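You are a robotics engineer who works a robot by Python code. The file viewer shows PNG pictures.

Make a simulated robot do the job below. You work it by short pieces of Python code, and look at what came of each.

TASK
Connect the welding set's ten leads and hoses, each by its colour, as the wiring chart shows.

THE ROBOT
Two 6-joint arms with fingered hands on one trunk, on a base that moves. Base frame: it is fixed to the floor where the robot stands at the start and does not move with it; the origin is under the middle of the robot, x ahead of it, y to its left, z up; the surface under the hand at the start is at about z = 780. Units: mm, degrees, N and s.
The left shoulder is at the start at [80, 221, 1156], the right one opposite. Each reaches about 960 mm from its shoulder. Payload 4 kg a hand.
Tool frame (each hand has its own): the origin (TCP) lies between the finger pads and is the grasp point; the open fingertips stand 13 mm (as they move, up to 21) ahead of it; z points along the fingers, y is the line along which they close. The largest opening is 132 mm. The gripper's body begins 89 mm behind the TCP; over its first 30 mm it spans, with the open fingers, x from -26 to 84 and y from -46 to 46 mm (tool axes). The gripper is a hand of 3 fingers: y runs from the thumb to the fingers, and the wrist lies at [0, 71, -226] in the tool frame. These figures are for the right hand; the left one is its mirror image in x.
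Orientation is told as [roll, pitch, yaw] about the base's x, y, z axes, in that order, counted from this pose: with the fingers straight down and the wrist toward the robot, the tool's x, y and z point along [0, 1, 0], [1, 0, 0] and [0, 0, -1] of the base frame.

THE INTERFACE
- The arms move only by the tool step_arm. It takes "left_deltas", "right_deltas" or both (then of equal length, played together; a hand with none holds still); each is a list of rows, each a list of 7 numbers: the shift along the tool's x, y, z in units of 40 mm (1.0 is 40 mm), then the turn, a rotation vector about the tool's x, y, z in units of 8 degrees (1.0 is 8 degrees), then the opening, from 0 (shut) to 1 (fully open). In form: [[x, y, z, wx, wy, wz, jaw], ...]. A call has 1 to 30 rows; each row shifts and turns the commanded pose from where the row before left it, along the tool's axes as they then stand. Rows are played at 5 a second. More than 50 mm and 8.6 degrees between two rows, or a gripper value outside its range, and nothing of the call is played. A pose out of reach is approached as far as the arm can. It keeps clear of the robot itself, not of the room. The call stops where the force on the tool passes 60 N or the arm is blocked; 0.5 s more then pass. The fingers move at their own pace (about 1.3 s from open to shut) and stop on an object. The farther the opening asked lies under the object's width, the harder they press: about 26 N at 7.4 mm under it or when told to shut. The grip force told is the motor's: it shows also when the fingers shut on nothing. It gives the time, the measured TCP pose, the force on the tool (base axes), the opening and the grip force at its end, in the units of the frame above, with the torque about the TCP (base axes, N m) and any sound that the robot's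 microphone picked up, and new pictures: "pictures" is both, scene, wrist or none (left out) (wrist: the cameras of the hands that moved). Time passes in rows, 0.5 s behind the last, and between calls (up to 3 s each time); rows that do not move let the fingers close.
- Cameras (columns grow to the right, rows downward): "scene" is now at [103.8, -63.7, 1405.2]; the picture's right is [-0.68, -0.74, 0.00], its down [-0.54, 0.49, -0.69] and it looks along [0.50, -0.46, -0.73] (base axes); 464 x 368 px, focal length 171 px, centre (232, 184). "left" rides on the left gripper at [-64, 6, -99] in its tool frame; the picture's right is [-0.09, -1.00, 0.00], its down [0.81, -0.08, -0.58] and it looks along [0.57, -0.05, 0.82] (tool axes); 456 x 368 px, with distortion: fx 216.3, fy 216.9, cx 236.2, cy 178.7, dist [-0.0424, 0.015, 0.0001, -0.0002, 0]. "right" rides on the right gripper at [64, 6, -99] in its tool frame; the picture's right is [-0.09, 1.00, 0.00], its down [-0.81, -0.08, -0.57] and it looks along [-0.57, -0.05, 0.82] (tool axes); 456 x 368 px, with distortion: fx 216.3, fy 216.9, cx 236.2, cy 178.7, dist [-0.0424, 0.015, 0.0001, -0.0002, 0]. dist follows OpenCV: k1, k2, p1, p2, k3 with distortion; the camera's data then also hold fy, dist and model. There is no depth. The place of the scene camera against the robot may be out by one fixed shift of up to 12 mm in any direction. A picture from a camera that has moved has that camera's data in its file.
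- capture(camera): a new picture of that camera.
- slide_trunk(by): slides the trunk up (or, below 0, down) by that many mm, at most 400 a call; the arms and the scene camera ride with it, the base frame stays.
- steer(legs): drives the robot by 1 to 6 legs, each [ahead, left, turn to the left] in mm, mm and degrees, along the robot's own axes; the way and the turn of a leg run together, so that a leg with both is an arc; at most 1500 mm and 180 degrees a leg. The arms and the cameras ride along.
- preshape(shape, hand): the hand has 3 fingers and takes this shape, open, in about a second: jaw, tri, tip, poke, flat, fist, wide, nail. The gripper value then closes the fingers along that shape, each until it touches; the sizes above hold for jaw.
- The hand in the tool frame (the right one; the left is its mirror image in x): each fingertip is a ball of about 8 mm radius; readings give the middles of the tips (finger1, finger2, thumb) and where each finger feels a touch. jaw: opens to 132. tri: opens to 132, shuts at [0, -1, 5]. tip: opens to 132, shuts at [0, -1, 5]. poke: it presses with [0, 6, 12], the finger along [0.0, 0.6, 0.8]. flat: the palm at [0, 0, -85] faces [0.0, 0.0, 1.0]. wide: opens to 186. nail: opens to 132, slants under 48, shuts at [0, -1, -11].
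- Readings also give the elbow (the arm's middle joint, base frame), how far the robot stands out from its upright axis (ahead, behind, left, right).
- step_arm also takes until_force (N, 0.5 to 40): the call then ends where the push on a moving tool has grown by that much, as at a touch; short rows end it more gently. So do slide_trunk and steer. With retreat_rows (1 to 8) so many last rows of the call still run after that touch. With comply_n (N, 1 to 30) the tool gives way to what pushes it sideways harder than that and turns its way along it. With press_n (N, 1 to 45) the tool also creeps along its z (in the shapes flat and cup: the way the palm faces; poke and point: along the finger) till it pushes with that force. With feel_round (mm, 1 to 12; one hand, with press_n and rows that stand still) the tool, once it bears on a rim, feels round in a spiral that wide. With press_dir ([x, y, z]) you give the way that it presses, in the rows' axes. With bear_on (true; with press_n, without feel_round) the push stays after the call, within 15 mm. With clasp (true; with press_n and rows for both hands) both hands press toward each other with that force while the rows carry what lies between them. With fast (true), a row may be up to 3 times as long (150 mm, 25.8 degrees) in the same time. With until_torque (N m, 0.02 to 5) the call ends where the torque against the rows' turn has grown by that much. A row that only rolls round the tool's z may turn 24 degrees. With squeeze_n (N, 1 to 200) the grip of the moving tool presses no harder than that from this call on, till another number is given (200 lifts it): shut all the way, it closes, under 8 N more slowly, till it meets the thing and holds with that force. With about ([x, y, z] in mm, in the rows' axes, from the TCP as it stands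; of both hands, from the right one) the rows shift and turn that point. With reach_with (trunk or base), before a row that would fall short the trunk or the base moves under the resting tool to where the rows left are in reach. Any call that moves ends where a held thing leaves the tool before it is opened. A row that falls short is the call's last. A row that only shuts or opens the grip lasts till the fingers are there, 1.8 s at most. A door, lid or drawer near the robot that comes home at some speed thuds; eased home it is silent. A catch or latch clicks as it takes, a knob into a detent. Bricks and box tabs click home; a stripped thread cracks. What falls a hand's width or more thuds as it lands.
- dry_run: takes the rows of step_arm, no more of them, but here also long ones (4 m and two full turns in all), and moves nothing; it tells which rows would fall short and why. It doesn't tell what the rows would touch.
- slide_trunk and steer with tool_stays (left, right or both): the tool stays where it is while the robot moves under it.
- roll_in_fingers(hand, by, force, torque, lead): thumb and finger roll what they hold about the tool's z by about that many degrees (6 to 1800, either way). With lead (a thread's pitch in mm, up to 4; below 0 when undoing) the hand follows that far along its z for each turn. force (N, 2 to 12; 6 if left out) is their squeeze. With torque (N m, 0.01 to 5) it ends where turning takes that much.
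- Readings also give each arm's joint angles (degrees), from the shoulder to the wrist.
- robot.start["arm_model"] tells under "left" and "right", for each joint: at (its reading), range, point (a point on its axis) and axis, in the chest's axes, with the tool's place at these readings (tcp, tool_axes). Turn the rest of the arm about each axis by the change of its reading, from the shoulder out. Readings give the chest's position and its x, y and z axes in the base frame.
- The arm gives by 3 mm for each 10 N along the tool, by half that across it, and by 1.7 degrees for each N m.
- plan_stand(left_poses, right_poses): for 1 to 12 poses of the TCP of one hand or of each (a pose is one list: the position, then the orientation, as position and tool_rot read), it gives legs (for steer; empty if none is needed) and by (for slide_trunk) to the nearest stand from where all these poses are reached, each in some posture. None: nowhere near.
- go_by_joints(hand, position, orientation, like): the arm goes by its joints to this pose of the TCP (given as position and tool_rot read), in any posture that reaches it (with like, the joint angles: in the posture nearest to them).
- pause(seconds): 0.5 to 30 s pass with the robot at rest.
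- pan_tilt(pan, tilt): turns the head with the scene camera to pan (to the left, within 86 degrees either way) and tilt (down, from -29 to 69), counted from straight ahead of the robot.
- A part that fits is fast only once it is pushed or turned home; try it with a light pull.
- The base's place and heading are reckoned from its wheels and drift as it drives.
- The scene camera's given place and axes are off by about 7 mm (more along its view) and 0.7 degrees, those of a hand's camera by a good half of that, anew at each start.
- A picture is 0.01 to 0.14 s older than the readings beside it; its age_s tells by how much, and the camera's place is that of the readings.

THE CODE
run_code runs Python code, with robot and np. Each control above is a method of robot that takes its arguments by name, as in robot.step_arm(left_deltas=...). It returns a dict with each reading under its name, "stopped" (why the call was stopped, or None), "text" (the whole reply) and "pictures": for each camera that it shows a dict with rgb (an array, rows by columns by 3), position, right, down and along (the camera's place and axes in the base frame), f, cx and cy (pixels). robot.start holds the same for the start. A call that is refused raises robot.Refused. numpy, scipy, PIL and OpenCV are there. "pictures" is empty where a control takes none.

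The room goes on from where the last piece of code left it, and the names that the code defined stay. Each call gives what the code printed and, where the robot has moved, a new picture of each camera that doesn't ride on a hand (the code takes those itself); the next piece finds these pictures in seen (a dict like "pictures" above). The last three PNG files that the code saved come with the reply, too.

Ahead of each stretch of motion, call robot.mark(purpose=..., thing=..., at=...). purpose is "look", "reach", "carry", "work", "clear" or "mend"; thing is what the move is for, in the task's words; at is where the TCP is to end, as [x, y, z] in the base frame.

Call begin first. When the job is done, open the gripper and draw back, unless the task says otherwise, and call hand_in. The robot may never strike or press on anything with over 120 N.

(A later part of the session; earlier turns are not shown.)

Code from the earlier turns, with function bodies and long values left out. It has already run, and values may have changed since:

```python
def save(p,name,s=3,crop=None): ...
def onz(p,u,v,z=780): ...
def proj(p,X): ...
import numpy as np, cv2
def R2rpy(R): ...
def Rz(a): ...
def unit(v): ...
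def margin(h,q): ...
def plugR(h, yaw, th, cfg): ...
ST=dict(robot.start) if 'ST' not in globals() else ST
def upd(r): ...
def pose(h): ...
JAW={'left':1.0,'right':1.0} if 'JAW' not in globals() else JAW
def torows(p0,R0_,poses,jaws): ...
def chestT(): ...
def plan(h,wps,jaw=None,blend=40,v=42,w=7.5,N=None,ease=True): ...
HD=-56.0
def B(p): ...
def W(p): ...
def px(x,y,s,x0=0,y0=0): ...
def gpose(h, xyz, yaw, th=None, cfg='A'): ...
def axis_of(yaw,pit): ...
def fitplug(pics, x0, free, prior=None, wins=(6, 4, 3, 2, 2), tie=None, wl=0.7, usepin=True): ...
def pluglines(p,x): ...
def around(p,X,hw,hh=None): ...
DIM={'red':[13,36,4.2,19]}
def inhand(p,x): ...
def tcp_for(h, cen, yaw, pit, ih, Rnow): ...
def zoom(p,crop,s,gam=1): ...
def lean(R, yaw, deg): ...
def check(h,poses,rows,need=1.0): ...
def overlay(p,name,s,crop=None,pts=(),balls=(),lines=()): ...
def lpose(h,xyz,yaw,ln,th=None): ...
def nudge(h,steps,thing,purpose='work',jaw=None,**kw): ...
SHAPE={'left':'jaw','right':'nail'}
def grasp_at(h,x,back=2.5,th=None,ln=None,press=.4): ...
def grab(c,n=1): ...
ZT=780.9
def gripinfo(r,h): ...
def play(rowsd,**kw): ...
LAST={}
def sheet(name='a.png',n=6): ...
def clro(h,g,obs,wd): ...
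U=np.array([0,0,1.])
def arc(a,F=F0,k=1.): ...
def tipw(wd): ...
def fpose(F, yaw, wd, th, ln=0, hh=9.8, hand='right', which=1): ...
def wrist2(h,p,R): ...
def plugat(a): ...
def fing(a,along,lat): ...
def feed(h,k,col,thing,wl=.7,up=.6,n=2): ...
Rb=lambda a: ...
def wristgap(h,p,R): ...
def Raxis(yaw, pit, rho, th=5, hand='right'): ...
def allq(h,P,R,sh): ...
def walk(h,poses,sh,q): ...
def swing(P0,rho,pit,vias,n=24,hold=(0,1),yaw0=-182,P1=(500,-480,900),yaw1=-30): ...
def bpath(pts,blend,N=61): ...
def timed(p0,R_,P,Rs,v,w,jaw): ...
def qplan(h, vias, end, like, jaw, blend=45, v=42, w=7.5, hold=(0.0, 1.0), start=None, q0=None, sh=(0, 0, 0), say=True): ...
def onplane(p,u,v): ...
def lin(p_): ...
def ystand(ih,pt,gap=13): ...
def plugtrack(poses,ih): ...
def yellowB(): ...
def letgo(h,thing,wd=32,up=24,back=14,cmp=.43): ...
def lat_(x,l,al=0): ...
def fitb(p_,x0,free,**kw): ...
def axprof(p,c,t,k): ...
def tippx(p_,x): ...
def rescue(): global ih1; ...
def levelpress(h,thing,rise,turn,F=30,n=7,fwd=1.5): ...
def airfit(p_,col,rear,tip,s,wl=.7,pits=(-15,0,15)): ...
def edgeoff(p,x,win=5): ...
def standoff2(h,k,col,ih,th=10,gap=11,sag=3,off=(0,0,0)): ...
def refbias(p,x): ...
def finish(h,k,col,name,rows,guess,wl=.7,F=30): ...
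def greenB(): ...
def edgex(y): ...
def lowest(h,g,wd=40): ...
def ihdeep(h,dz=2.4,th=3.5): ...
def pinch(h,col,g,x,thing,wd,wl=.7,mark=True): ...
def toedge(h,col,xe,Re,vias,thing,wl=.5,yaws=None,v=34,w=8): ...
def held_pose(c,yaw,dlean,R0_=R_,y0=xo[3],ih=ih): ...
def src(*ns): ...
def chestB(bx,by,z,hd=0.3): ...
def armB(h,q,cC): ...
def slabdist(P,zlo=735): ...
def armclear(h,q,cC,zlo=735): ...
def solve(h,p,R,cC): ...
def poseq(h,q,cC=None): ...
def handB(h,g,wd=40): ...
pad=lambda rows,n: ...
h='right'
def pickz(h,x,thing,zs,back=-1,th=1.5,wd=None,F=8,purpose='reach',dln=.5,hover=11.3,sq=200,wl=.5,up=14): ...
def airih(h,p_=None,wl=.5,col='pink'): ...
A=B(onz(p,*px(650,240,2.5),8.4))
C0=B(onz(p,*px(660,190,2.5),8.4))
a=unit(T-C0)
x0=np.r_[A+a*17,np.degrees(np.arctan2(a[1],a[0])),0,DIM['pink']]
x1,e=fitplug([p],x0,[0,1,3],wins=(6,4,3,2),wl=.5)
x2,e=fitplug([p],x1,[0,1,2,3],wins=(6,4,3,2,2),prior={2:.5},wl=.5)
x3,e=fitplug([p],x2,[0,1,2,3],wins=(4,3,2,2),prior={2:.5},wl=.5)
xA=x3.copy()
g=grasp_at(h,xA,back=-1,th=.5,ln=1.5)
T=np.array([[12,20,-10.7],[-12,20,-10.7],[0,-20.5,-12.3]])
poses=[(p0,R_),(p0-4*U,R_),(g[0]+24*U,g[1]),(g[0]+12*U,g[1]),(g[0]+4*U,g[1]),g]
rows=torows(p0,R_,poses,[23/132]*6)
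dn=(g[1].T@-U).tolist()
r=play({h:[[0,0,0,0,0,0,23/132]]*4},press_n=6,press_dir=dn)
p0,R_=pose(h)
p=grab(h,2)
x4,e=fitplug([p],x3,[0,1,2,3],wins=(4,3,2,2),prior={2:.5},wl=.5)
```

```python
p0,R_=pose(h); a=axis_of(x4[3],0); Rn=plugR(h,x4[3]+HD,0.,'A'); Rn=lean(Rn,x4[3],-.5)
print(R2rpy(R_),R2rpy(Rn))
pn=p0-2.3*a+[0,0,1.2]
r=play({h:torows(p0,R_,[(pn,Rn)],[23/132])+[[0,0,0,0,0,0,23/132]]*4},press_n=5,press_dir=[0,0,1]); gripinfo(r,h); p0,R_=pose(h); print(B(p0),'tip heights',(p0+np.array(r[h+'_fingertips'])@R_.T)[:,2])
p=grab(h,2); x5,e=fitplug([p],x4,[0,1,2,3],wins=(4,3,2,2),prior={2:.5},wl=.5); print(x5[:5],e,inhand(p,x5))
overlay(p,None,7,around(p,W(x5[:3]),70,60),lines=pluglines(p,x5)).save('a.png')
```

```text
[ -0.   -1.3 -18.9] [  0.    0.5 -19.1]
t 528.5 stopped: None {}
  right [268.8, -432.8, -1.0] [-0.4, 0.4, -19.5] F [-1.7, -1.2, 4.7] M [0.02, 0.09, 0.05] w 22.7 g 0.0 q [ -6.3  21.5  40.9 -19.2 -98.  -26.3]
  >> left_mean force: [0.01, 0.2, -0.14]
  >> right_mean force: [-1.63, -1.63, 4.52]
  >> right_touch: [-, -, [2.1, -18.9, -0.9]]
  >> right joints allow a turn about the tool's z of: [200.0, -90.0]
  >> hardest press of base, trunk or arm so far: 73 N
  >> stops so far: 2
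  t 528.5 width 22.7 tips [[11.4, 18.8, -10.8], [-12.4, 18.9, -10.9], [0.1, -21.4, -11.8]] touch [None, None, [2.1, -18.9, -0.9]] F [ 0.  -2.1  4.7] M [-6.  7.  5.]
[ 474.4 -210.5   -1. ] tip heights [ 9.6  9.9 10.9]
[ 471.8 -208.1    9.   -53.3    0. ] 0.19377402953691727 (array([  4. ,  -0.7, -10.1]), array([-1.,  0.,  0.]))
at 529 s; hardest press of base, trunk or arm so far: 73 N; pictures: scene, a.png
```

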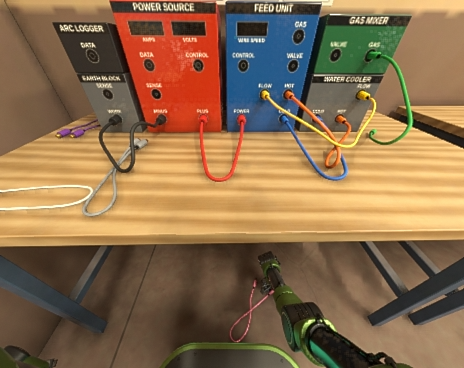

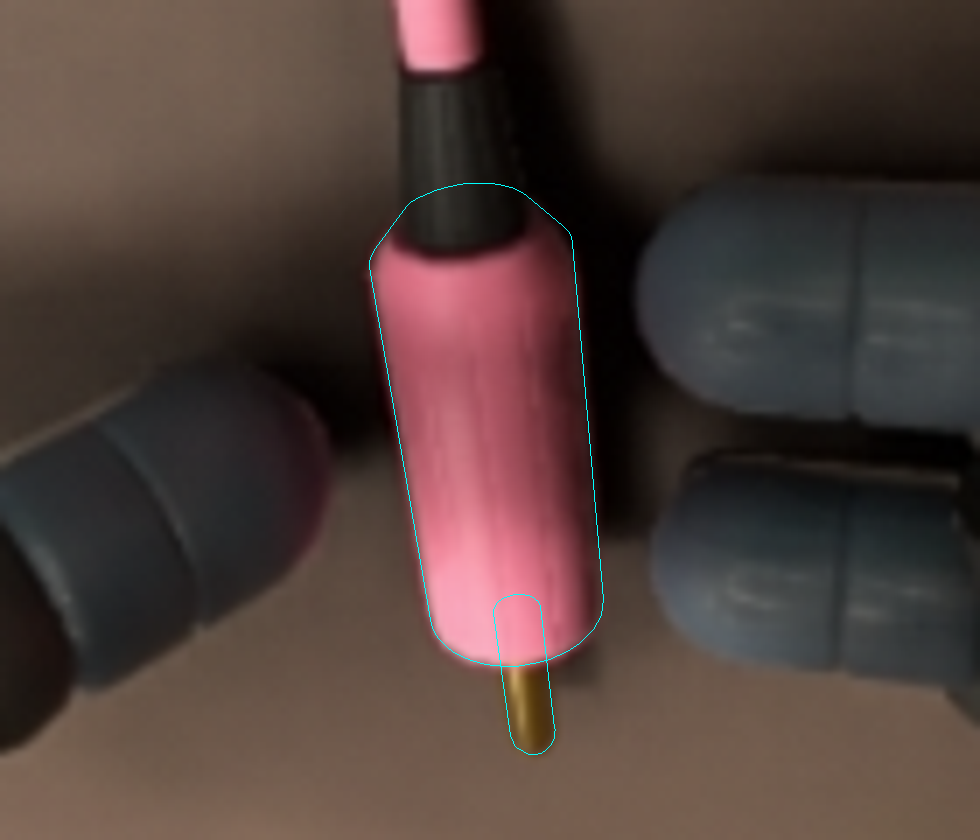

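```python
p0,R_=pose(h); Rn=lean(R_,x5[3],-1.2)
r=play({h:torows(p0,R_,[(p0,Rn)],[20/132])+[[0,0,0,0,0,0,0]]*2},press_n=4,press_dir=[0,0,1],squeeze_n=200); gripinfo(r,h)
p=grab(h); xo,e=fitplug([p],x5,range(4),wins=(6,5,3,2,2),prior={2:.25},wl=.5); ih=inhand(p,xo); print('  gripped',xo[:5],'err %.2f'%e,ih[0],ih[1]*100)
LAST.clear(); LAST.update(pics=[(p,pluglines(p,xo))],ih=ih,xo=xo,bias=refbias(p,xo))
r=nudge(h,[(0,0,6),(0,0,8),(0,0,8),(0,0,0),(0,0,0),(0,0,0)],'pink lead up from the floor',purpose='mend',jaw=0); gripinfo(r,h)
if not r['stopped']: airih(h)
sheet()
```

```text
t 530.3 stopped: None {}
  right [268.0, -430.9, -4.6] [-0.2, 1.5, -19.5] F [0.2, 0.5, 5.0] M [0.02, 0.04, -0.02] w 13.0 g 26.1 q [ -6.6  23.2  37.4 -19.3 -97.5 -25.5]
  >> left_mean force: [0.03, 0.02, 0.22]
  >> right_mean force: [-0.64, 0.84, 5.09]
  >> right_touch: [[12.6, 7.6, -11.5], [-10.6, 6.7, -12.3], [-0.2, -4.6, -13.8]]
  >> right joints allow a turn about the tool's z of: [210.0, -100.0]
  >> hardest press of base, trunk or arm so far: 73 N
  >> stops so far: 2
  t 530.3 width 13.0 tips [[12.5, 13.4, -12.7], [-11.5, 12.0, -12.6], [-0.6, -11.1, -15.1]] touch [[12.6, 7.6, -11.5], [-10.6, 6.7, -12.3], [-0.2, -4.6, -13.8]] F [-0.3  0.4  5. ] M [-2.  4. -2.]
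  gripped [ 471.6 -208.2    8.4  -54.4    0. ] err 0.18 [  2.6  -0.4 -12.5] [-100.    -1.5    0.5]
  bias [3.2 1.2]
t 531.6 stopped: None {}
  right [268.4, -432.0, 18.2] [-0.1, 1.3, -19.4] F [0.6, -0.2, 0.2] M [0.04, 0.02, -0.03] w 10.3 g 26.0 q [  -6.6   19.7   47.3  -19.7 -103.5  -27.8]
  >> left_mean force: [-0.26, 0.1, -0.22]
  >> right_mean force: [-0.03, 0.09, 0.48]
  >> right_touch: [[12.3, 7.1, -10.6], [-11.2, 7.8, -10.6], [-0.2, -4.6, -13.0]]
  >> right joints allow a turn about the tool's z of: [210.0, -140.0]
  >> hardest press of base, trunk or arm so far: 73 N
  >> stops so far: 2
  went [ 0.2 -0.1 22.2] F [0.5 0.4 0.2] M [ 0.6  4.4 -3. ]
  t 531.6 width 10.3 tips [[11.5, 12.2, -11.9], [-11.8, 11.4, -12.3], [-0.2, -10.9, -15.3]] touch [[12.3, 7.1, -10.6], [-11.2, 7.8, -10.6], [-0.2, -4.6, -13.0]] F [0.5 0.4 0.2] M [ 1.  4. -3.]
  held [ 471.9 -208.    29.2  -54.1    0.4] err 0.25 tip [ 491.3 -234.7   29.4] in hand [  2.6  -0.5 -10.8] dpitch 0.6 res [ 0.  0. -0. -0.  0.]
at 532 s; hardest press of base, trunk or arm so far: 73 N; pictures: scene, a.png
```

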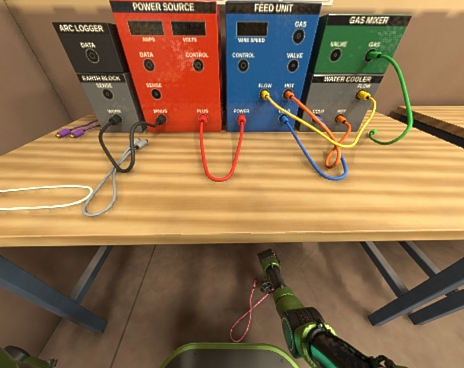

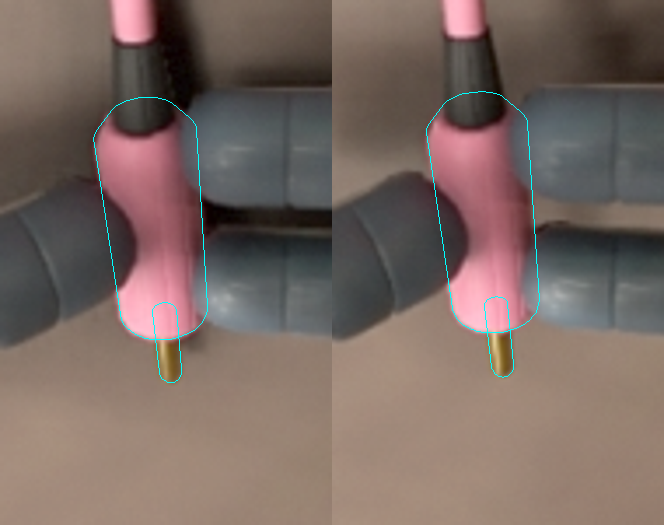

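```python
x,ih1,e=airih(h)
gS=gpose('right',[140,-520,70],-80,2)
pos,rows,Q=qplan(h,[[440,-255,45],[300,-440,55]],gS,[60,-10,110,-30,-100,-80],0,blend=[40,80],v=40)
t=robot.dry_run(right_deltas=rows)['text']; print(t[:100]); assert 'fall short' not in t
robot.mark(purpose='mend',thing='pink lead out from under the bench',at=gS[0].round().tolist())
r=play({h:rows}); gripinfo(r,h)
if not r['stopped']: airih(h)
sheet(n=4)
```

```text
held [ 471.9 -207.8   29.3  -54.1    0.4] err 0.25 tip [ 491.3 -234.5   29.5] in hand [  2.6  -0.5 -10.8] dpitch 0.6 res [ 0.  0. -0. -0.  0.]
  rows 13 margin 6 q min [  -5.   -9.   53.  -39. -109.  -72.] max [ 65.  17.  92. -20. -93. -30.] step 11.0 end [ 65.  -9.  92. -39. -93. -72.]
every row is in reach
right fingertips at the last pose, as now bent (base frame): [[-158.0, -328.0,
t 534.8 stopped: None {}
  right [-177.0, -331.2, 69.9] [-2.1, -0.1, -45.8] F [0.4, -0.7, 0.3] M [-0.01, 0.0, 0.0] w 10.0 g 26.5 q [ 65.1  -9.2  92.1 -38.9 -92.5 -72.7]
  >> right_touch: [[12.0, 6.3, -11.0], [-12.0, 7.6, -10.9], [-0.1, -5.1, -11.9]]
  >> right joints allow a turn about the tool's z of: [50.0, -80.0]
  >> hardest press of base, trunk or arm so far: 73 N
  >> stops so far: 2
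  t 534.8 width 10.0 tips [[11.5, 12.2, -11.9], [-11.8, 11.4, -12.3], [-0.2, -10.9, -15.3]] touch [[12.0, 6.3, -11.0], [-12.0, 7.6, -10.9], [-0.1, -5.1, -11.9]] F [ 0.8 -0.1  0.3] M [-1. -1.  0.]
  held [ 140.7 -520.6   80.6  -80.8    3.2] err 0.48 tip [ 145.9 -553.2   82.5] in hand [  2.6  -0.4 -10.9] dpitch 1.4 res [-0.   0.  -0.  -0.   0.1]
at 535 s; hardest press of base, trunk or arm so far: 73 N; pictures: scene, a.png
```

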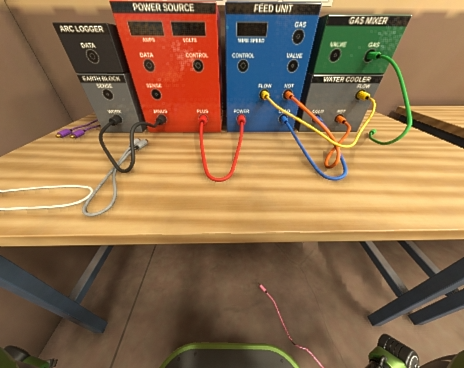

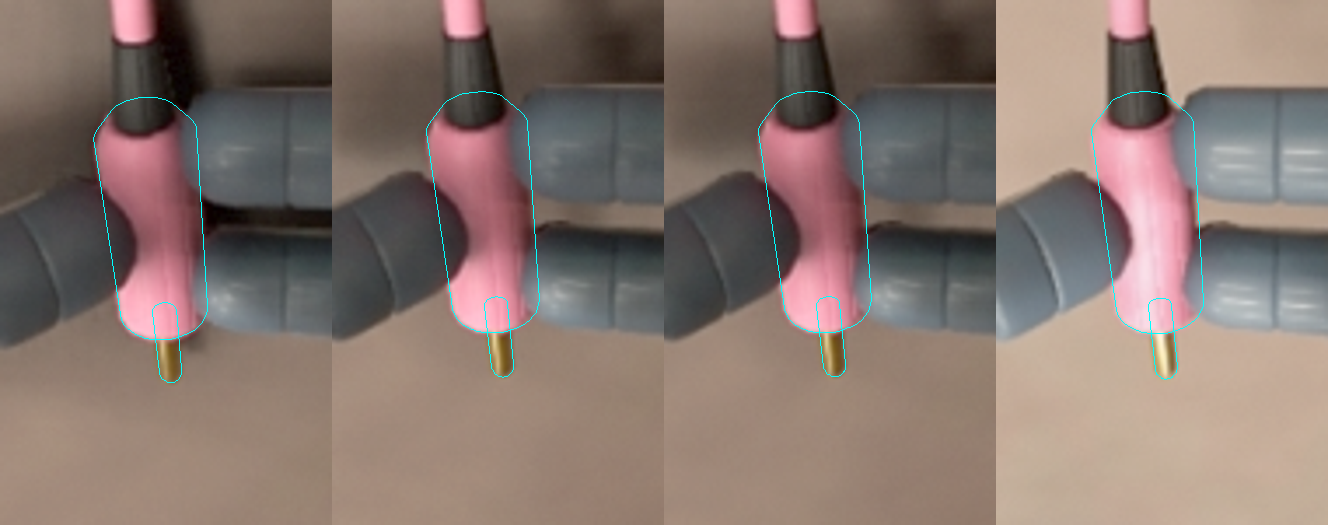

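```python
X,R_=handB('right',pose(h)); print('xmax',(X[:,0]+R_).max().round())
robot.mark(purpose='mend',thing='pink lead up from the floor',at=(pose(h)[0]+[0,0,775]).round().tolist())
r=robot.slide_trunk(by=390); upd(r); print(r['stopped'],r['chest position']); gripinfo(r,h)
if not r['stopped'] and r[h+'_gripper_width']>7:
    r=robot.slide_trunk(by=385); upd(r); print(r['stopped'],r['chest position']); gripinfo(r,h); airih(h)
sheet(n=2); save(grab(h),'b.png',2)
```

```text
xmax 268.0
None [175.6, 82.6, 1139.9]
  t 540.2 width 10.1 tips [[11.5, 12.2, -11.9], [-11.8, 11.4, -12.3], [-0.2, -10.9, -15.3]] touch [[12.3, 7.4, -9.8], [-11.0, 7.4, -11.3], [0.0, -5.2, -12.2]] F [-0.3  0.1 -1.2] M [-2.  6. -1.]
None [175.9, 82.6, 1524.9]
  t 546.0 width 10.0 tips [[11.5, 12.2, -11.9], [-11.8, 11.4, -12.3], [-0.3, -10.3, -13.5]] touch [[10.8, 6.9, -9.4], [-11.8, 6.5, -10.0], [0.0, -5.9, -11.8]] F [-0.3 -0.1 -1.7] M [-5.  2. -2.]
  held [ 139.7 -519.4  855.3  -79.1    3.5] err 0.33 tip [ 145.9 -551.8  857.3] in hand [  2.6  -0.7 -10.7] dpitch 1.5 res [-0.   0.   0.  -0.   0.1]
at 547 s; hardest press of base, trunk or arm so far: 73 N; pictures: scene, a.png, b.png
```

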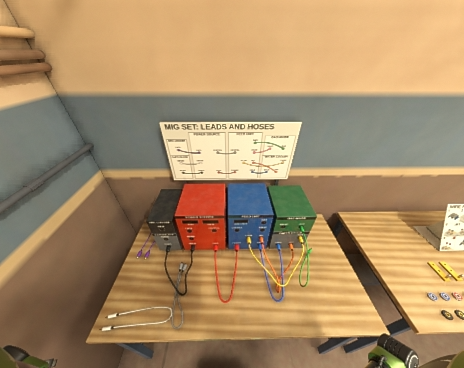

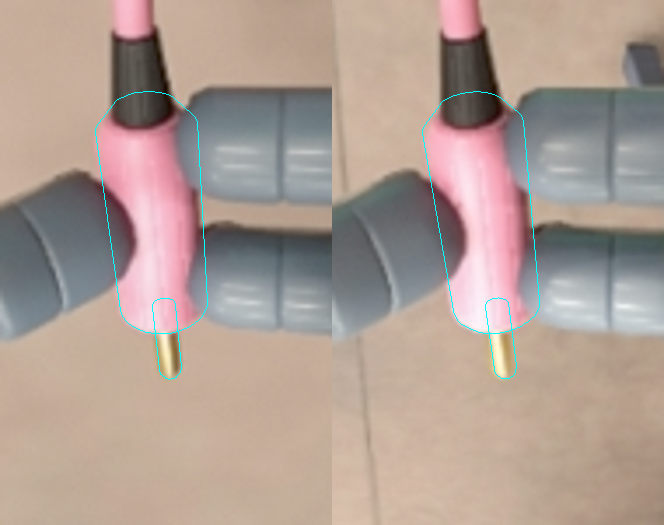

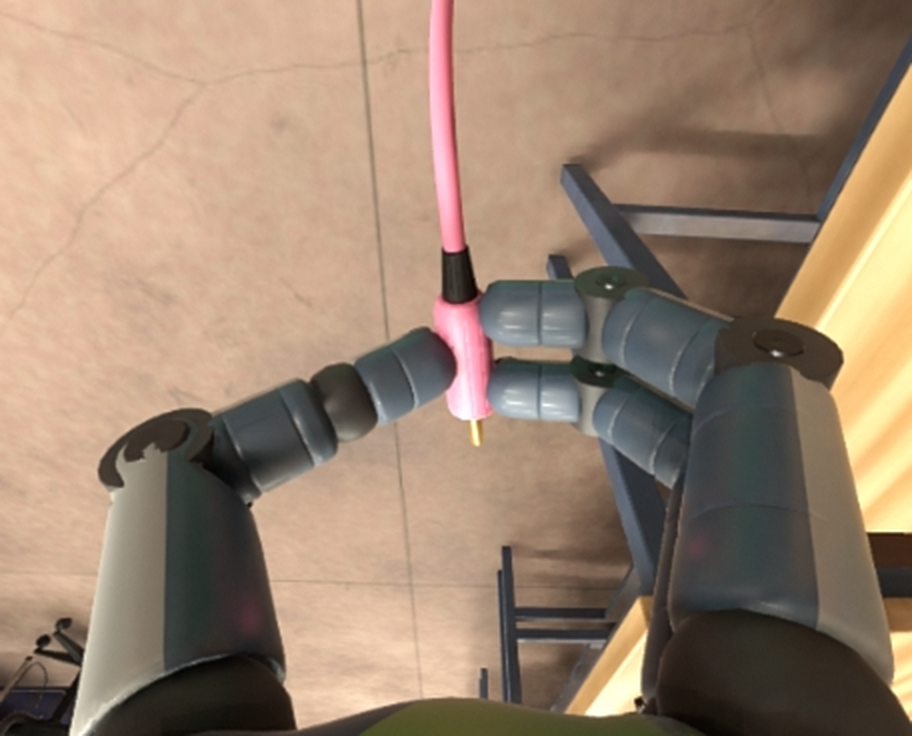

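```python
ih=LAST['ih1']; ye=-440; yE=-87.8
def edgepose(h,ih,ye,s,dz,lam,yaw=-87.8):
    sg=1 if h=='right' else -1
    Rh=lpose(h,[0,0,0],yaw,lam,0)[1]
    return tcp_for(h,W([edgex(ye)+s,ye,ZT+7+dz]),yaw,0,ih,Rh)
gE=edgepose(h,ih,ye,0,14,23); Rb_=Rz(-HD)@gE[1]; print(Rb_.round(2)); T=np.array(ST[h+'_fingertips']); print([B(gE[0]+gE[1]@t).round(1) for t in T],edgex(ye))
pos,rows,Q=qplan(h,[[250,-470,825]],gE,[40,-10,90,-10,-90,-40],0,blend=[40],v=34,w=6)
print(np.array([B(p_) for p_,_ in pos]).round().T,[lowest(h,g_,14) for g_ in pos])
t=robot.dry_run(right_deltas=rows)['text']; print(t[:100]); assert 'fall short' not in t
robot.mark(purpose='carry',thing='pink plug to the bench edge, to seat it deeper in the fingers',at=gE[0].round().tolist())
r=play({h:rows}); gripinfo(r,h); p=grab(h,2); x,ih1,e=airih(h,p)
L=[np.array([W([edgex(y),y,z]) for y in np.linspace(-600,-330,30)]) for z in (ZT,ZT-38)]
overlay(p,None,3,lines=L+pluglines(p,x)).save('a.png')
```

```text
[[-0.   0.9  0.4]
 [ 1.   0.   0. ]
 [ 0.   0.4 -0.9]]
[array([ 311.9, -430.8,  808.2]), array([ 311.9, -454.1,  807.7]), array([ 291. , -443.2,  800.6])] 300.76000000000005
  rows 7 margin 22 q min [ 48. -11.  83. -37. -93. -70.] max [ 63.  -8.  93. -12. -88. -48.] step 5.0 end [ 48.  -8.  83. -12. -88. -48.]
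[[ 156.  186.  215.  245.  273.  295.  306.]
 [-515. -501. -487. -472. -459. -447. -442.]
 [ 842.  837.  831.  824.  812.  798.  792.]] [125.7, 101.1, 79.5, 60.9, 41.4, 25.2, 13.5]
every row is in reach
right fingertips at the last pose, as now bent (base frame): [[-5.0, -421.0, 8
t 552.7 stopped: None {}
  right [-18.2, -419.9, 792.2] [1.7, -23.0, -54.7] F [0.0, -0.5, -0.6] M [-0.01, 0.01, 0.02] w 10.1 g 26.0 q [ 48.5  -8.   83.8 -12.  -88.  -48.8]
  >> right_touch: [[9.9, 5.6, -8.0], [-11.7, 6.0, -8.9], [0.2, -6.2, -11.5]]
  >> right joints allow a turn about the tool's z of: [230.0, -100.0]
  >> hardest press of base, trunk or arm so far: 73 N
  >> stops so far: 2
  t 552.7 width 10.1 tips [[12.1, 12.7, -13.3], [-11.8, 11.4, -12.3], [-0.3, -10.3, -13.5]] touch [[9.9, 5.6, -8.0], [-11.7, 6.0, -8.9], [0.2, -6.2, -11.5]] F [ 0.4 -0.3 -0.6] M [-1. -0.  2.]
  held [ 298.8 -438.8  800.8  -88.2    0.8] err 0.28 tip [ 299.8 -471.8  801.2] in hand [  2.6  -1.1 -10.1] dpitch 3.1 res [-0.  -0.   0.   0.1  0.2]
at 554 s; hardest press of base, trunk or arm so far: 73 N; pictures: scene, a.png
```

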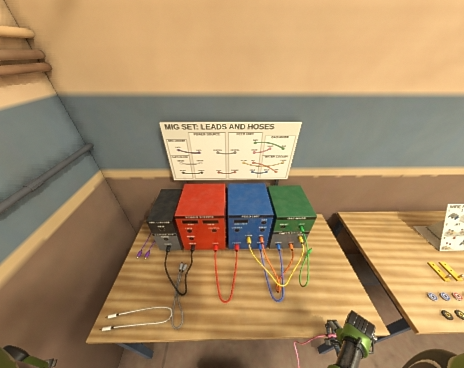

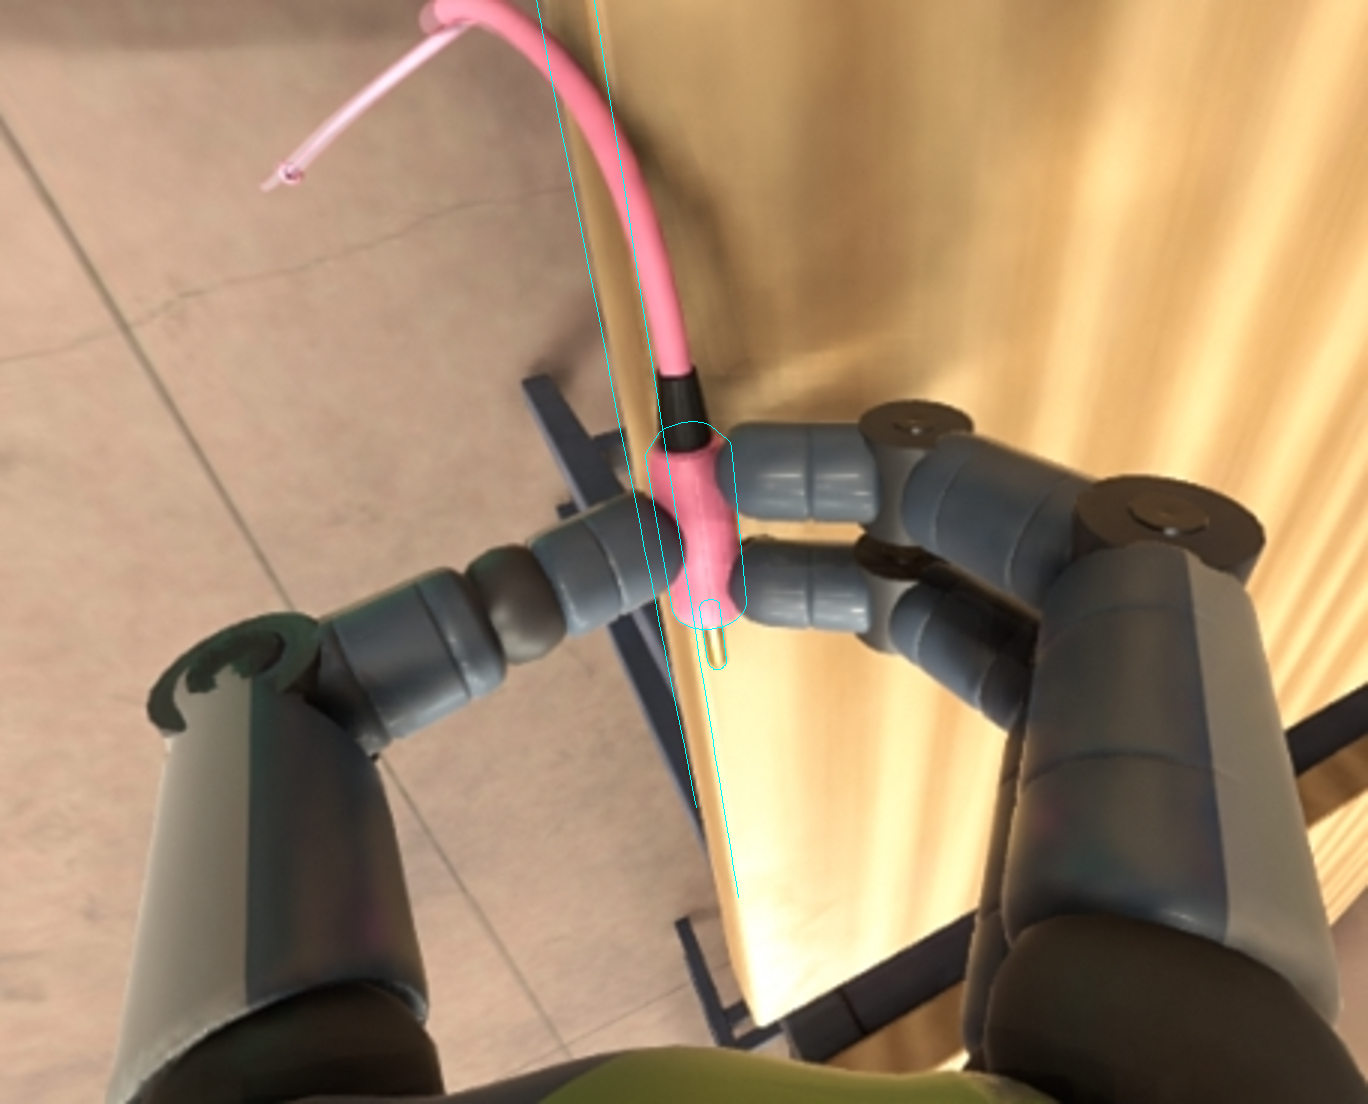

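```python
def deepen(h,thing,dx,dz,F=18,sq=7,lam=11,side_=1,n=5):
    p0,R_=pose(h); xb=Rz(HD)@np.array([1.,0,0]); d=np.array(dx,float) if np.ndim(dx) else xb*dx; into=unit((R_[:,2])*[1,1,0])
    poses=[(p0+d-U*dz*.65,R_),(p0+d-U*dz,R_)]; dn=(R_.T@(-U*np.cos(np.radians(lam))+into*np.sin(np.radians(lam)))).tolist()
    robot.mark(purpose='work',thing=thing+', pressed on the edge to seat it deeper in the fingers',at=(poses[-1][0]-6*U).round().tolist())
    r=play({h:torows(p0,R_,poses,[0,0])}); gripinfo(r,h); print('   at',B(r[h+'_position']))
    if r['stopped']: return r
    r=play({h:[[0]*7]*n},press_n=F,press_dir=dn,squeeze_n=sq); gripinfo(r,h); print('   at',B(r[h+'_position'])); LAST['pics'].append((grab(h),[]))
    return r
r=deepen(h,'pink plug',1.8,14.5); sheet(n=2)
```

```text
t 554.8 stopped: None {}
  right [-16.3, -424.8, 779.8] [1.6, -23.1, -54.5] F [-0.1, -0.8, 5.1] M [-0.02, 0.02, 0.04] w 10.7 g 25.4 q [ 48.2  -6.8  80.3 -11.9 -85.8 -48. ]
  >> right_touch: [[10.5, 6.3, -7.8], [-12.1, 7.0, -9.8], [-0.5, -5.2, -11.6]]
  >> right joints allow a turn about the tool's z of: [230.0, -100.0]
  >> hardest press of base, trunk or arm so far: 73 N
  >> stops so far: 2
  t 554.8 width 10.7 tips [[12.1, 12.7, -13.3], [-11.8, 11.4, -12.3], [0.1, -9.9, -14.8]] touch [[10.5, 6.3, -7.8], [-12.1, 7.0, -9.8], [-0.5, -5.2, -11.6]] F [ 0.6 -0.5  5.1] M [-3. -1.  4.]
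   at [ 308.4 -442.4  779.8]
t 556.5 stopped: None {}
  right [-17.4, -422.8, 778.8] [1.6, -23.1, -54.4] F [-1.2, 3.3, 13.9] M [0.05, 0.01, 0.03] w 12.9 g 7.0 q [ 48.1  -6.6  79.7 -12.  -85.5 -47.9]
  >> left_mean force: [0.01, -0.08, 0.01]
  >> right_mean force: [-1.08, 2.92, 13.1]
  >> right_touch: [[11.0, 6.1, -11.1], [-12.2, 6.4, -12.3], [0.6, -7.3, -11.7]]
  >> right joints allow a turn about the tool's z of: [230.0, -100.0]
  >> hardest press of base, trunk or arm so far: 73 N
  >> stops so far: 2
  t 556.5 width 12.9 tips [[11.7, 12.4, -13.8], [-11.6, 12.3, -13.3], [-0.8, -12.7, -13.8]] touch [[11.0, 6.1, -11.1], [-12.2, 6.4, -12.3], [0.6, -7.3, -11.7]] F [-3.4  0.9 13.9] M [2. 5. 3.]
   at [ 306.1 -442.1  778.8]
at 557 s; hardest press of base, trunk or arm so far: 73 N; pictures: scene, a.png
```

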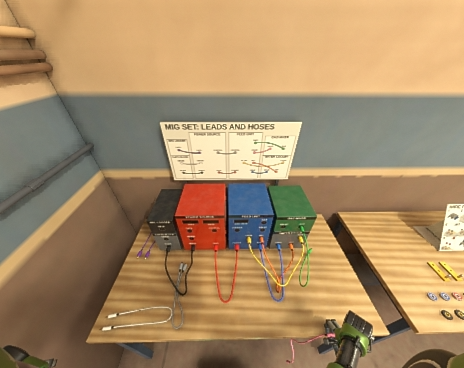

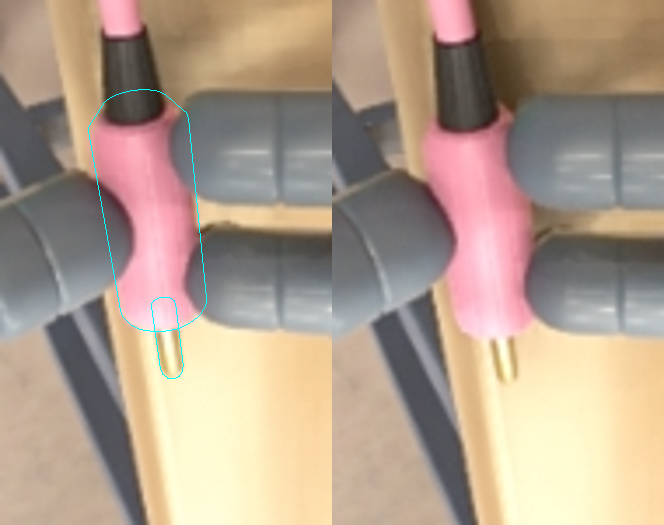

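```python
p=grab(h,2); x,ih1,e=airih(h,p); print(edgex(x[1]))
p0,R_=pose(h); into=unit(R_[:,2]*[1,1,0]); dn=(R_.T@(-U*np.cos(np.radians(15))+into*np.sin(np.radians(15)))).tolist()
r=play({h:[[0]*7]*6},press_n=19,press_dir=dn,squeeze_n=3.5); gripinfo(r,h); print('   at',B(r[h+'_position'])); p=grab(h,2); x,ih1,e=airih(h,p); sheet(n=4)
```

```text
held [ 301.2 -440.7  789.3  -87.4    0.8] err 0.40 tip [ 302.7 -473.7  789.8] in hand [  2.7  -1.1 -12. ] dpitch 2.8 res [ 0.   0.  -0.1 -0.3  0.2]
300.7880703738827
t 559.0 stopped: None {}
  right [-14.9, -425.7, 771.1] [1.3, -23.3, -54.3] F [3.4, 1.4, 15.1] M [-0.14, 0.04, 0.03] w 13.6 g 3.1 q [ 47.8  -6.   77.9 -11.9 -84.  -47.3]
  >> left_mean force: [0.19, -0.07, 0.05]
  >> right_mean force: [0.4, 1.22, 11.27]
  >> right_touch: [[6.7, 7.0, -6.8], [-15.2, 7.2, -7.8], [0.1, -6.9, -14.9]]
  >> right joints allow a turn about the tool's z of: [230.0, -100.0]
  >> hardest press of base, trunk or arm so far: 73 N
  >> stops so far: 2
  t 559.0 width 13.6 tips [[12.8, 13.1, -13.3], [-12.0, 13.1, -13.3], [-0.3, -14.1, -13.0]] touch [[6.7, 7.0, -6.8], [-15.2, 7.2, -7.8], [0.1, -6.9, -14.9]] F [ 0.7  3.6 15.1] M [-11.  -9.   3.]
   at [ 309.9 -441.7  771.1]
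  held [ 301.4 -439.8  788.   -84.3    1.4] err 0.55 tip [ 304.7 -472.7  788.8] in hand [  2.8  -1.3 -18.7] dpitch 3.2 res [ 0.   0.1 -0.5 -2.   0.2]
at 560 s; hardest press of base, trunk or arm so far: 73 N; pictures: scene, a.png
```

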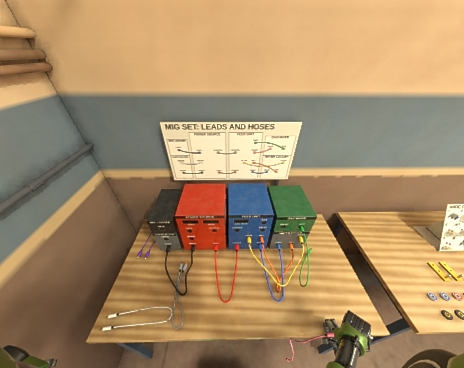

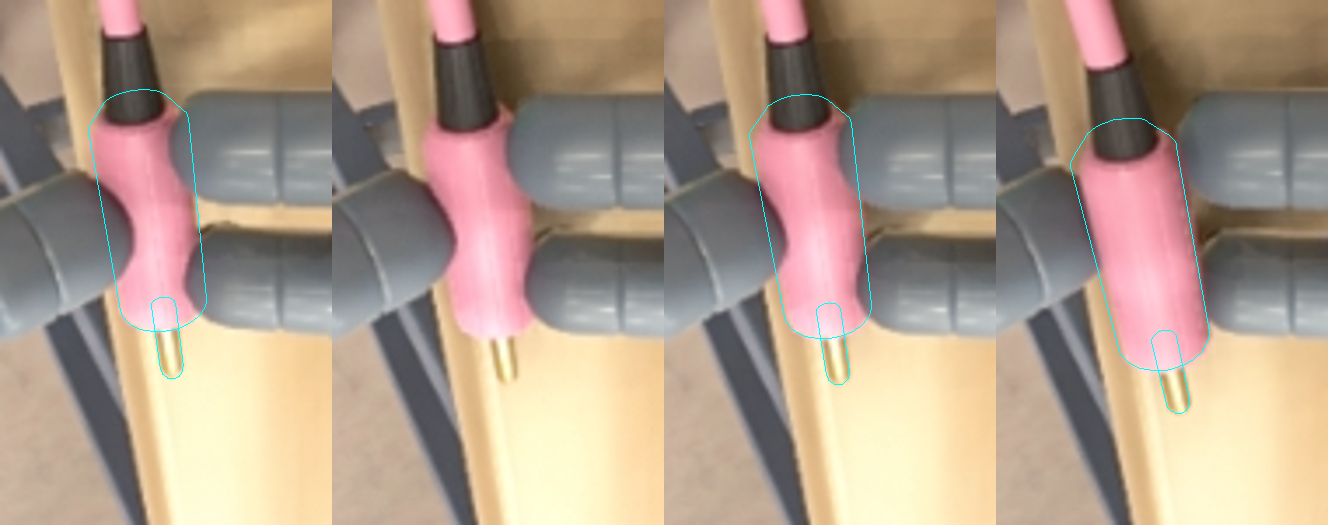

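```python
p0,R_=pose(h); F=np.array(ST[h+'_ft_force']); pc=p0-.35*F
poses=[(pc+U*2.5,R_),(p0+U*.3,R_),(p0+U*6,R_),(p0+U*16,R_)]
robot.mark(purpose='carry',thing='pink plug off the bench edge',at=poses[-1][0].round().tolist())
r=play({h:torows(pc,R_,poses,[0]*4)},squeeze_n=200); gripinfo(r,h); p=grab(h,2); x,ih1,e=airih(h,p)
xo,e=fitplug([p],x,range(5),wins=(4,3,2,2),prior={4:.25,2:.4},wl=.5); print(xo[:5],e,inhand(p,xo)); LAST['pics'].append((p,pluglines(p,xo))); sheet(n=3)
```

```text
t 561.0 stopped: stopped in row 4 (right hand): the held thing left the tool; the commanded pose is now the measured one {'heard': 'thud, thud, thud'}
  right [-15.6, -426.4, 780.1] [1.9, -22.8, -55.1] F [0.5, 0.2, 1.2] M [0.01, -0.03, 0.02] w 0.1 g 25.6 q [ 47.7  -6.7  80.5 -11.8 -86.5 -47.3]
  >> right joints allow a turn about the tool's z of: [230.0, -100.0]
  >> heard: thud, thud, thud
  >> hardest press of base, trunk or arm so far: 73 N
  >> stops so far: 2
  >> stopped in row 4 (right hand): the held thing left the tool; the commanded pose is now the measured one
  t 561.0 width 0.1 tips [[12.3, 4.7, -12.3], [-12.3, 5.1, -12.3], [0.1, -5.4, -14.1]] touch None F [0.1 0.5 1.2] M [ 3. -1.  2.]
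  held [ 300.1 -442.   792.8  -90.9    1.4] err 0.43 tip [ 299.6 -475.1  793.6] in hand [  1.4  -4.1 -15.4] dpitch 3.6 res [ 0.   0.  -0.3 -1.2  0.2]
[ 299.2 -441.6  792.9  -89.1    1.4] 0.3739810504614655 (array([  1.9,  -4.9, -15.8]), array([-1. ,  0. , -0.1]))
at 561 s; hardest press of base, trunk or arm so far: 73 N; pictures: scene, a.png
```

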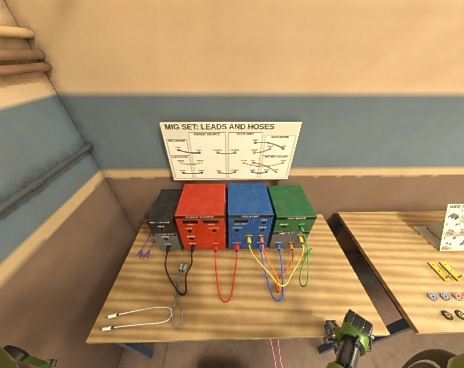

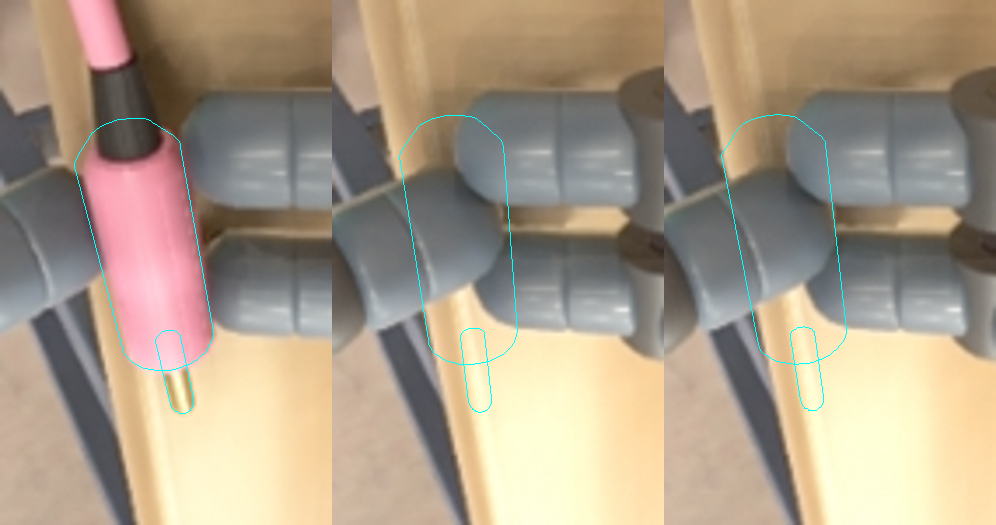

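```python
p=grab(h,2); save(p,'a.png',3); pS=grab('scene',2); zoom(pS,(200,300,400,368),6).save('b.png'); print(B(pose(h)[0]))
```

```text
[ 309.7 -442.8  780.3]
at 561 s; hardest press of base, trunk or arm so far: 73 N; pictures: a.png, b.png
```

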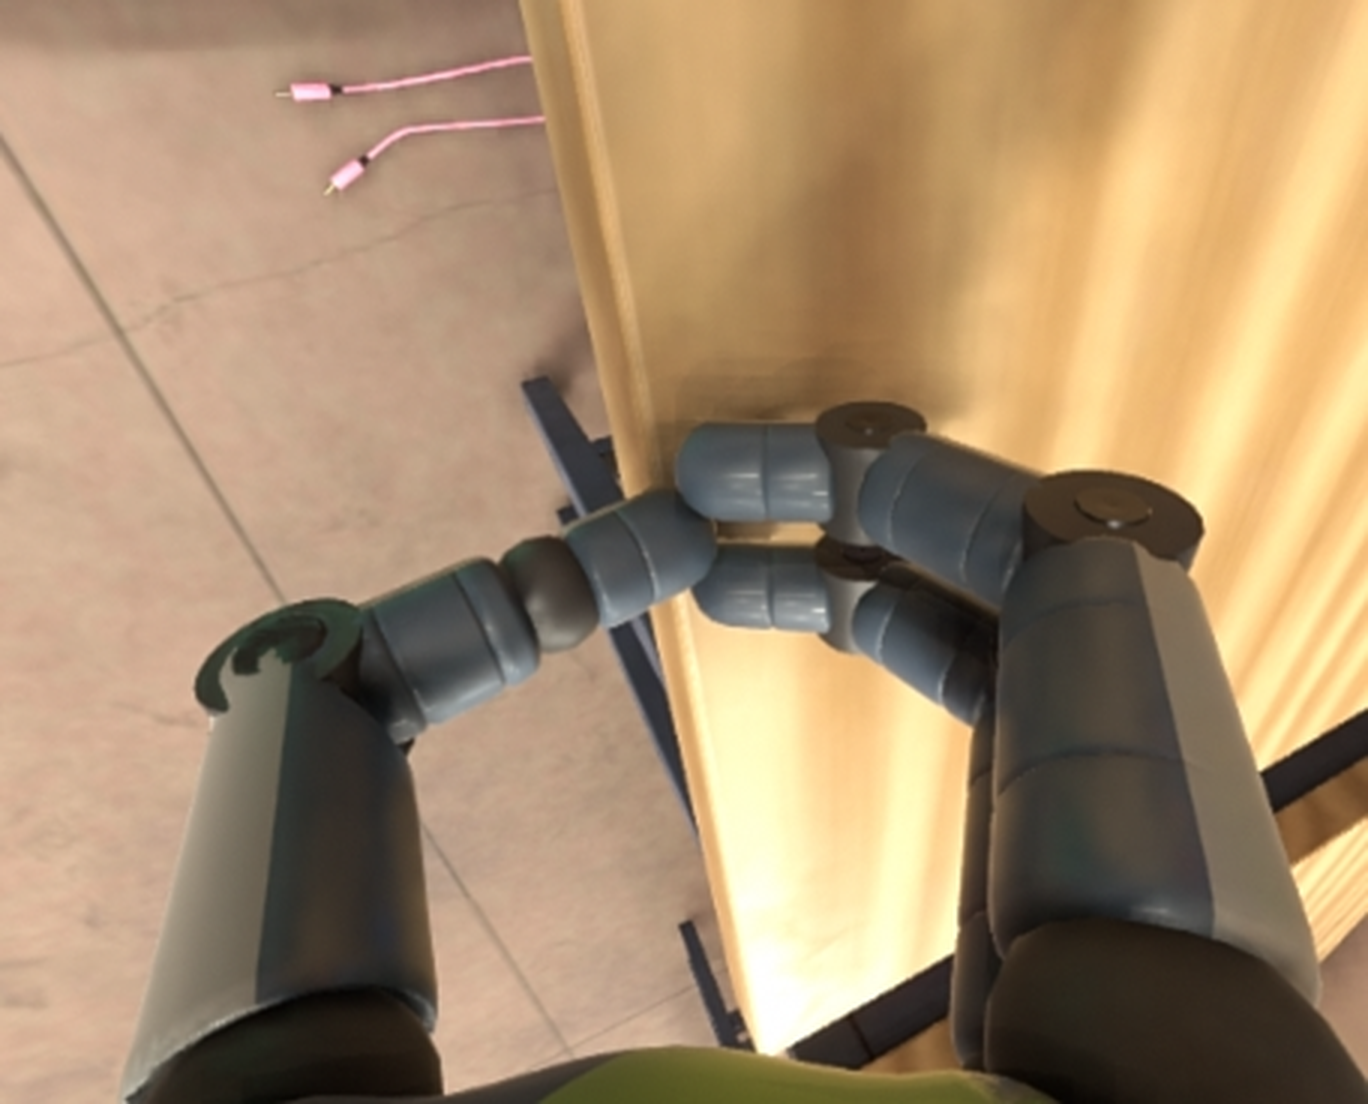

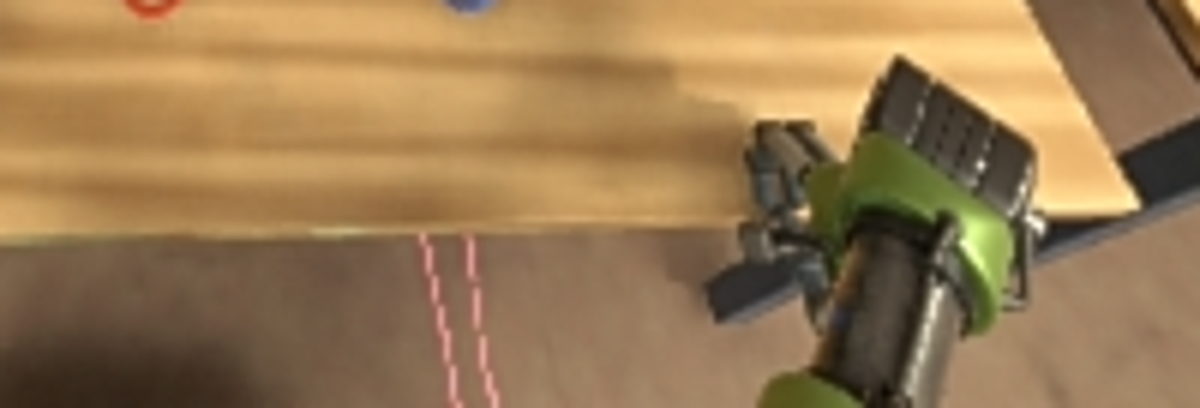

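```python
XS=[]
for rear,tip in [((331,91),(276,95)),((359,165),(324,195))]:
    A=B(onz(p,*px(*rear,3),7)); T=B(onz(p,*px(*tip,3),7)); a=unit(T-A); x0=np.r_[A+a*17.5,np.degrees(np.arctan2(a[1],a[0])),0,DIM['pink']]; XS.append(x0); print(x0[:5],np.linalg.norm(T-A))
for q in [(400,132),(540,120),(530,60)]: print(B(onz(p,*px(*q,3),3)).round())
for x0 in XS:
  for z in (755,820,880):
    cC=chestB(-8,0,z); g=grasp_at(h,x0,back=0,th=0,ln=-2)
    print(z,[(np.round(s[1] if isinstance(s,tuple) else s).tolist(),int(margin(h,s[1] if isinstance(s,tuple) else s))) for s in solve(h,*g,cC)[:2]])
```

```text
[ 206.5 -323.9    7.   179.6    0. ] 50.675863980578754
[ 213.  -399.2    7.  -151.2    0. ] 49.43753928687607
[ 278. -365.    3.]
[ 430. -366.    3.]
[ 431. -310.    3.]
755 [([54.0, -17.0, 85.0, -156.0, 102.0, -146.0], 7), ([54.0, -17.0, 85.0, 24.0, -102.0, 34.0], 12)]
820 [([54.0, -11.0, 67.0, -157.0, 91.0, -151.0], 7), ([54.0, -11.0, 67.0, 23.0, -91.0, 29.0], 23)]
880 [([54.0, -1.0, 42.0, -156.0, 78.0, -157.0], 7), ([54.0, -1.0, 42.0, 24.0, -78.0, 23.0], 37)]
755 [([55.0, -6.0, 75.0, 5.0, -111.0, 7.0], 4), ([55.0, -6.0, 75.0, -175.0, 111.0, -173.0], -11)]
820 [([55.0, 1.0, 54.0, 5.0, -97.0, 6.0], 17), ([55.0, 1.0, 54.0, -176.0, 97.0, -174.0], -11)]
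880 []
at 561 s; hardest press of base, trunk or arm so far: 73 N; pictures: none, as the robot has not moved
```

```python
xA=XS[1].copy(); cC=chestT()
gD=lpose(h,[140,-440,752],-151,-1,0)
pos,rows,Q=qplan(h,[[296,-448,800],[235,-462,800]],gD,[65,-5,70,5,-90,10],23/132,blend=[12,40],v=40,w=8)
print(np.array([B(p_) for p_,_ in pos]).round().T,[lowest(h,g_,23) for g_ in pos]); X,R_=handB(h,pos[-1]); print('xmax',(X[:,0]+R_).max().round(),armB(h,Q[-1],cC)[0][2:6].round().tolist())
t=robot.dry_run(right_deltas=rows)['text']; print(t[:100]); assert 'fall short' not in t and (X[:,0]+R_).max()<275
robot.mark(purpose='mend',thing='pink lead on the floor',at=W(xA[:3]).round().tolist())
r=play({h:rows})
for by in (-350,-345):
    r=robot.slide_trunk(by=by); upd(r); print(r['stopped'],r['chest position'],B(r['right_position']),r['right_ft_force']); assert not r['stopped']
p=grab(h,2); save(p,'a.png',2.5); pS=grab('scene',2); zoom(pS,(200,250,400,368),6).save('b.png')
```

```text
rows 10 margin 8 q min [  49.   -8.   71.  -12. -107.  -45.] max [ 71.  -5.  85.  -6. -90.  -9.] step 5.0 end [  71.   -5.   71.   -6. -107.   -9.]
[[ 302.  282.  261.  242.  224.  206.  188.  169.  150.  140.]
 [-446. -451. -456. -458. -458. -455. -451. -447. -442. -440.]
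 [ 791.  800.  800.  798.  792.  785.  776.  767.  757.  752.]] [18.4, 28.1, 33.7, 37.6, 44.6, 55.8, 70.7, 87.4, 97.7, 98.8]
xmax 234.0 [[75.0, -225.0, 1148.0], [104.0, -305.0, 1069.0], [176.0, -505.0, 976.0], [154.0, -465.0, 924.0]]
every row is in reach
right fingertips at the last pose, as now bent (base frame): [[-99.0, -293.0, 
t 563.5 stopped: None {}
  right [-109.4, -283.3, 755.6] [0.1, 0.9, -117.2] F [0.4, -0.2, -0.1] M [0.04, 0.01, 0.01] w 22.4 g 0.1 q [  71.4   -5.4   72.4   -6.6 -107.4   -9.6]
  >> right joints allow a turn about the tool's z of: [180.0, -150.0]
  >> hardest press of base, trunk or arm so far: 73 N
  >> stops so far: 2
None [176.0, 82.8, 1175.0] [ 138.8 -441.1  405. ] [0.3, 0.0, -0.2]
None [174.7, 83.9, 832.6] [ 137.5 -439.9   60.9] [0.1, 0.1, -0.3]
at 573 s; hardest press of base, trunk or arm so far: 73 N; pictures: scene, a.png, b.png
```

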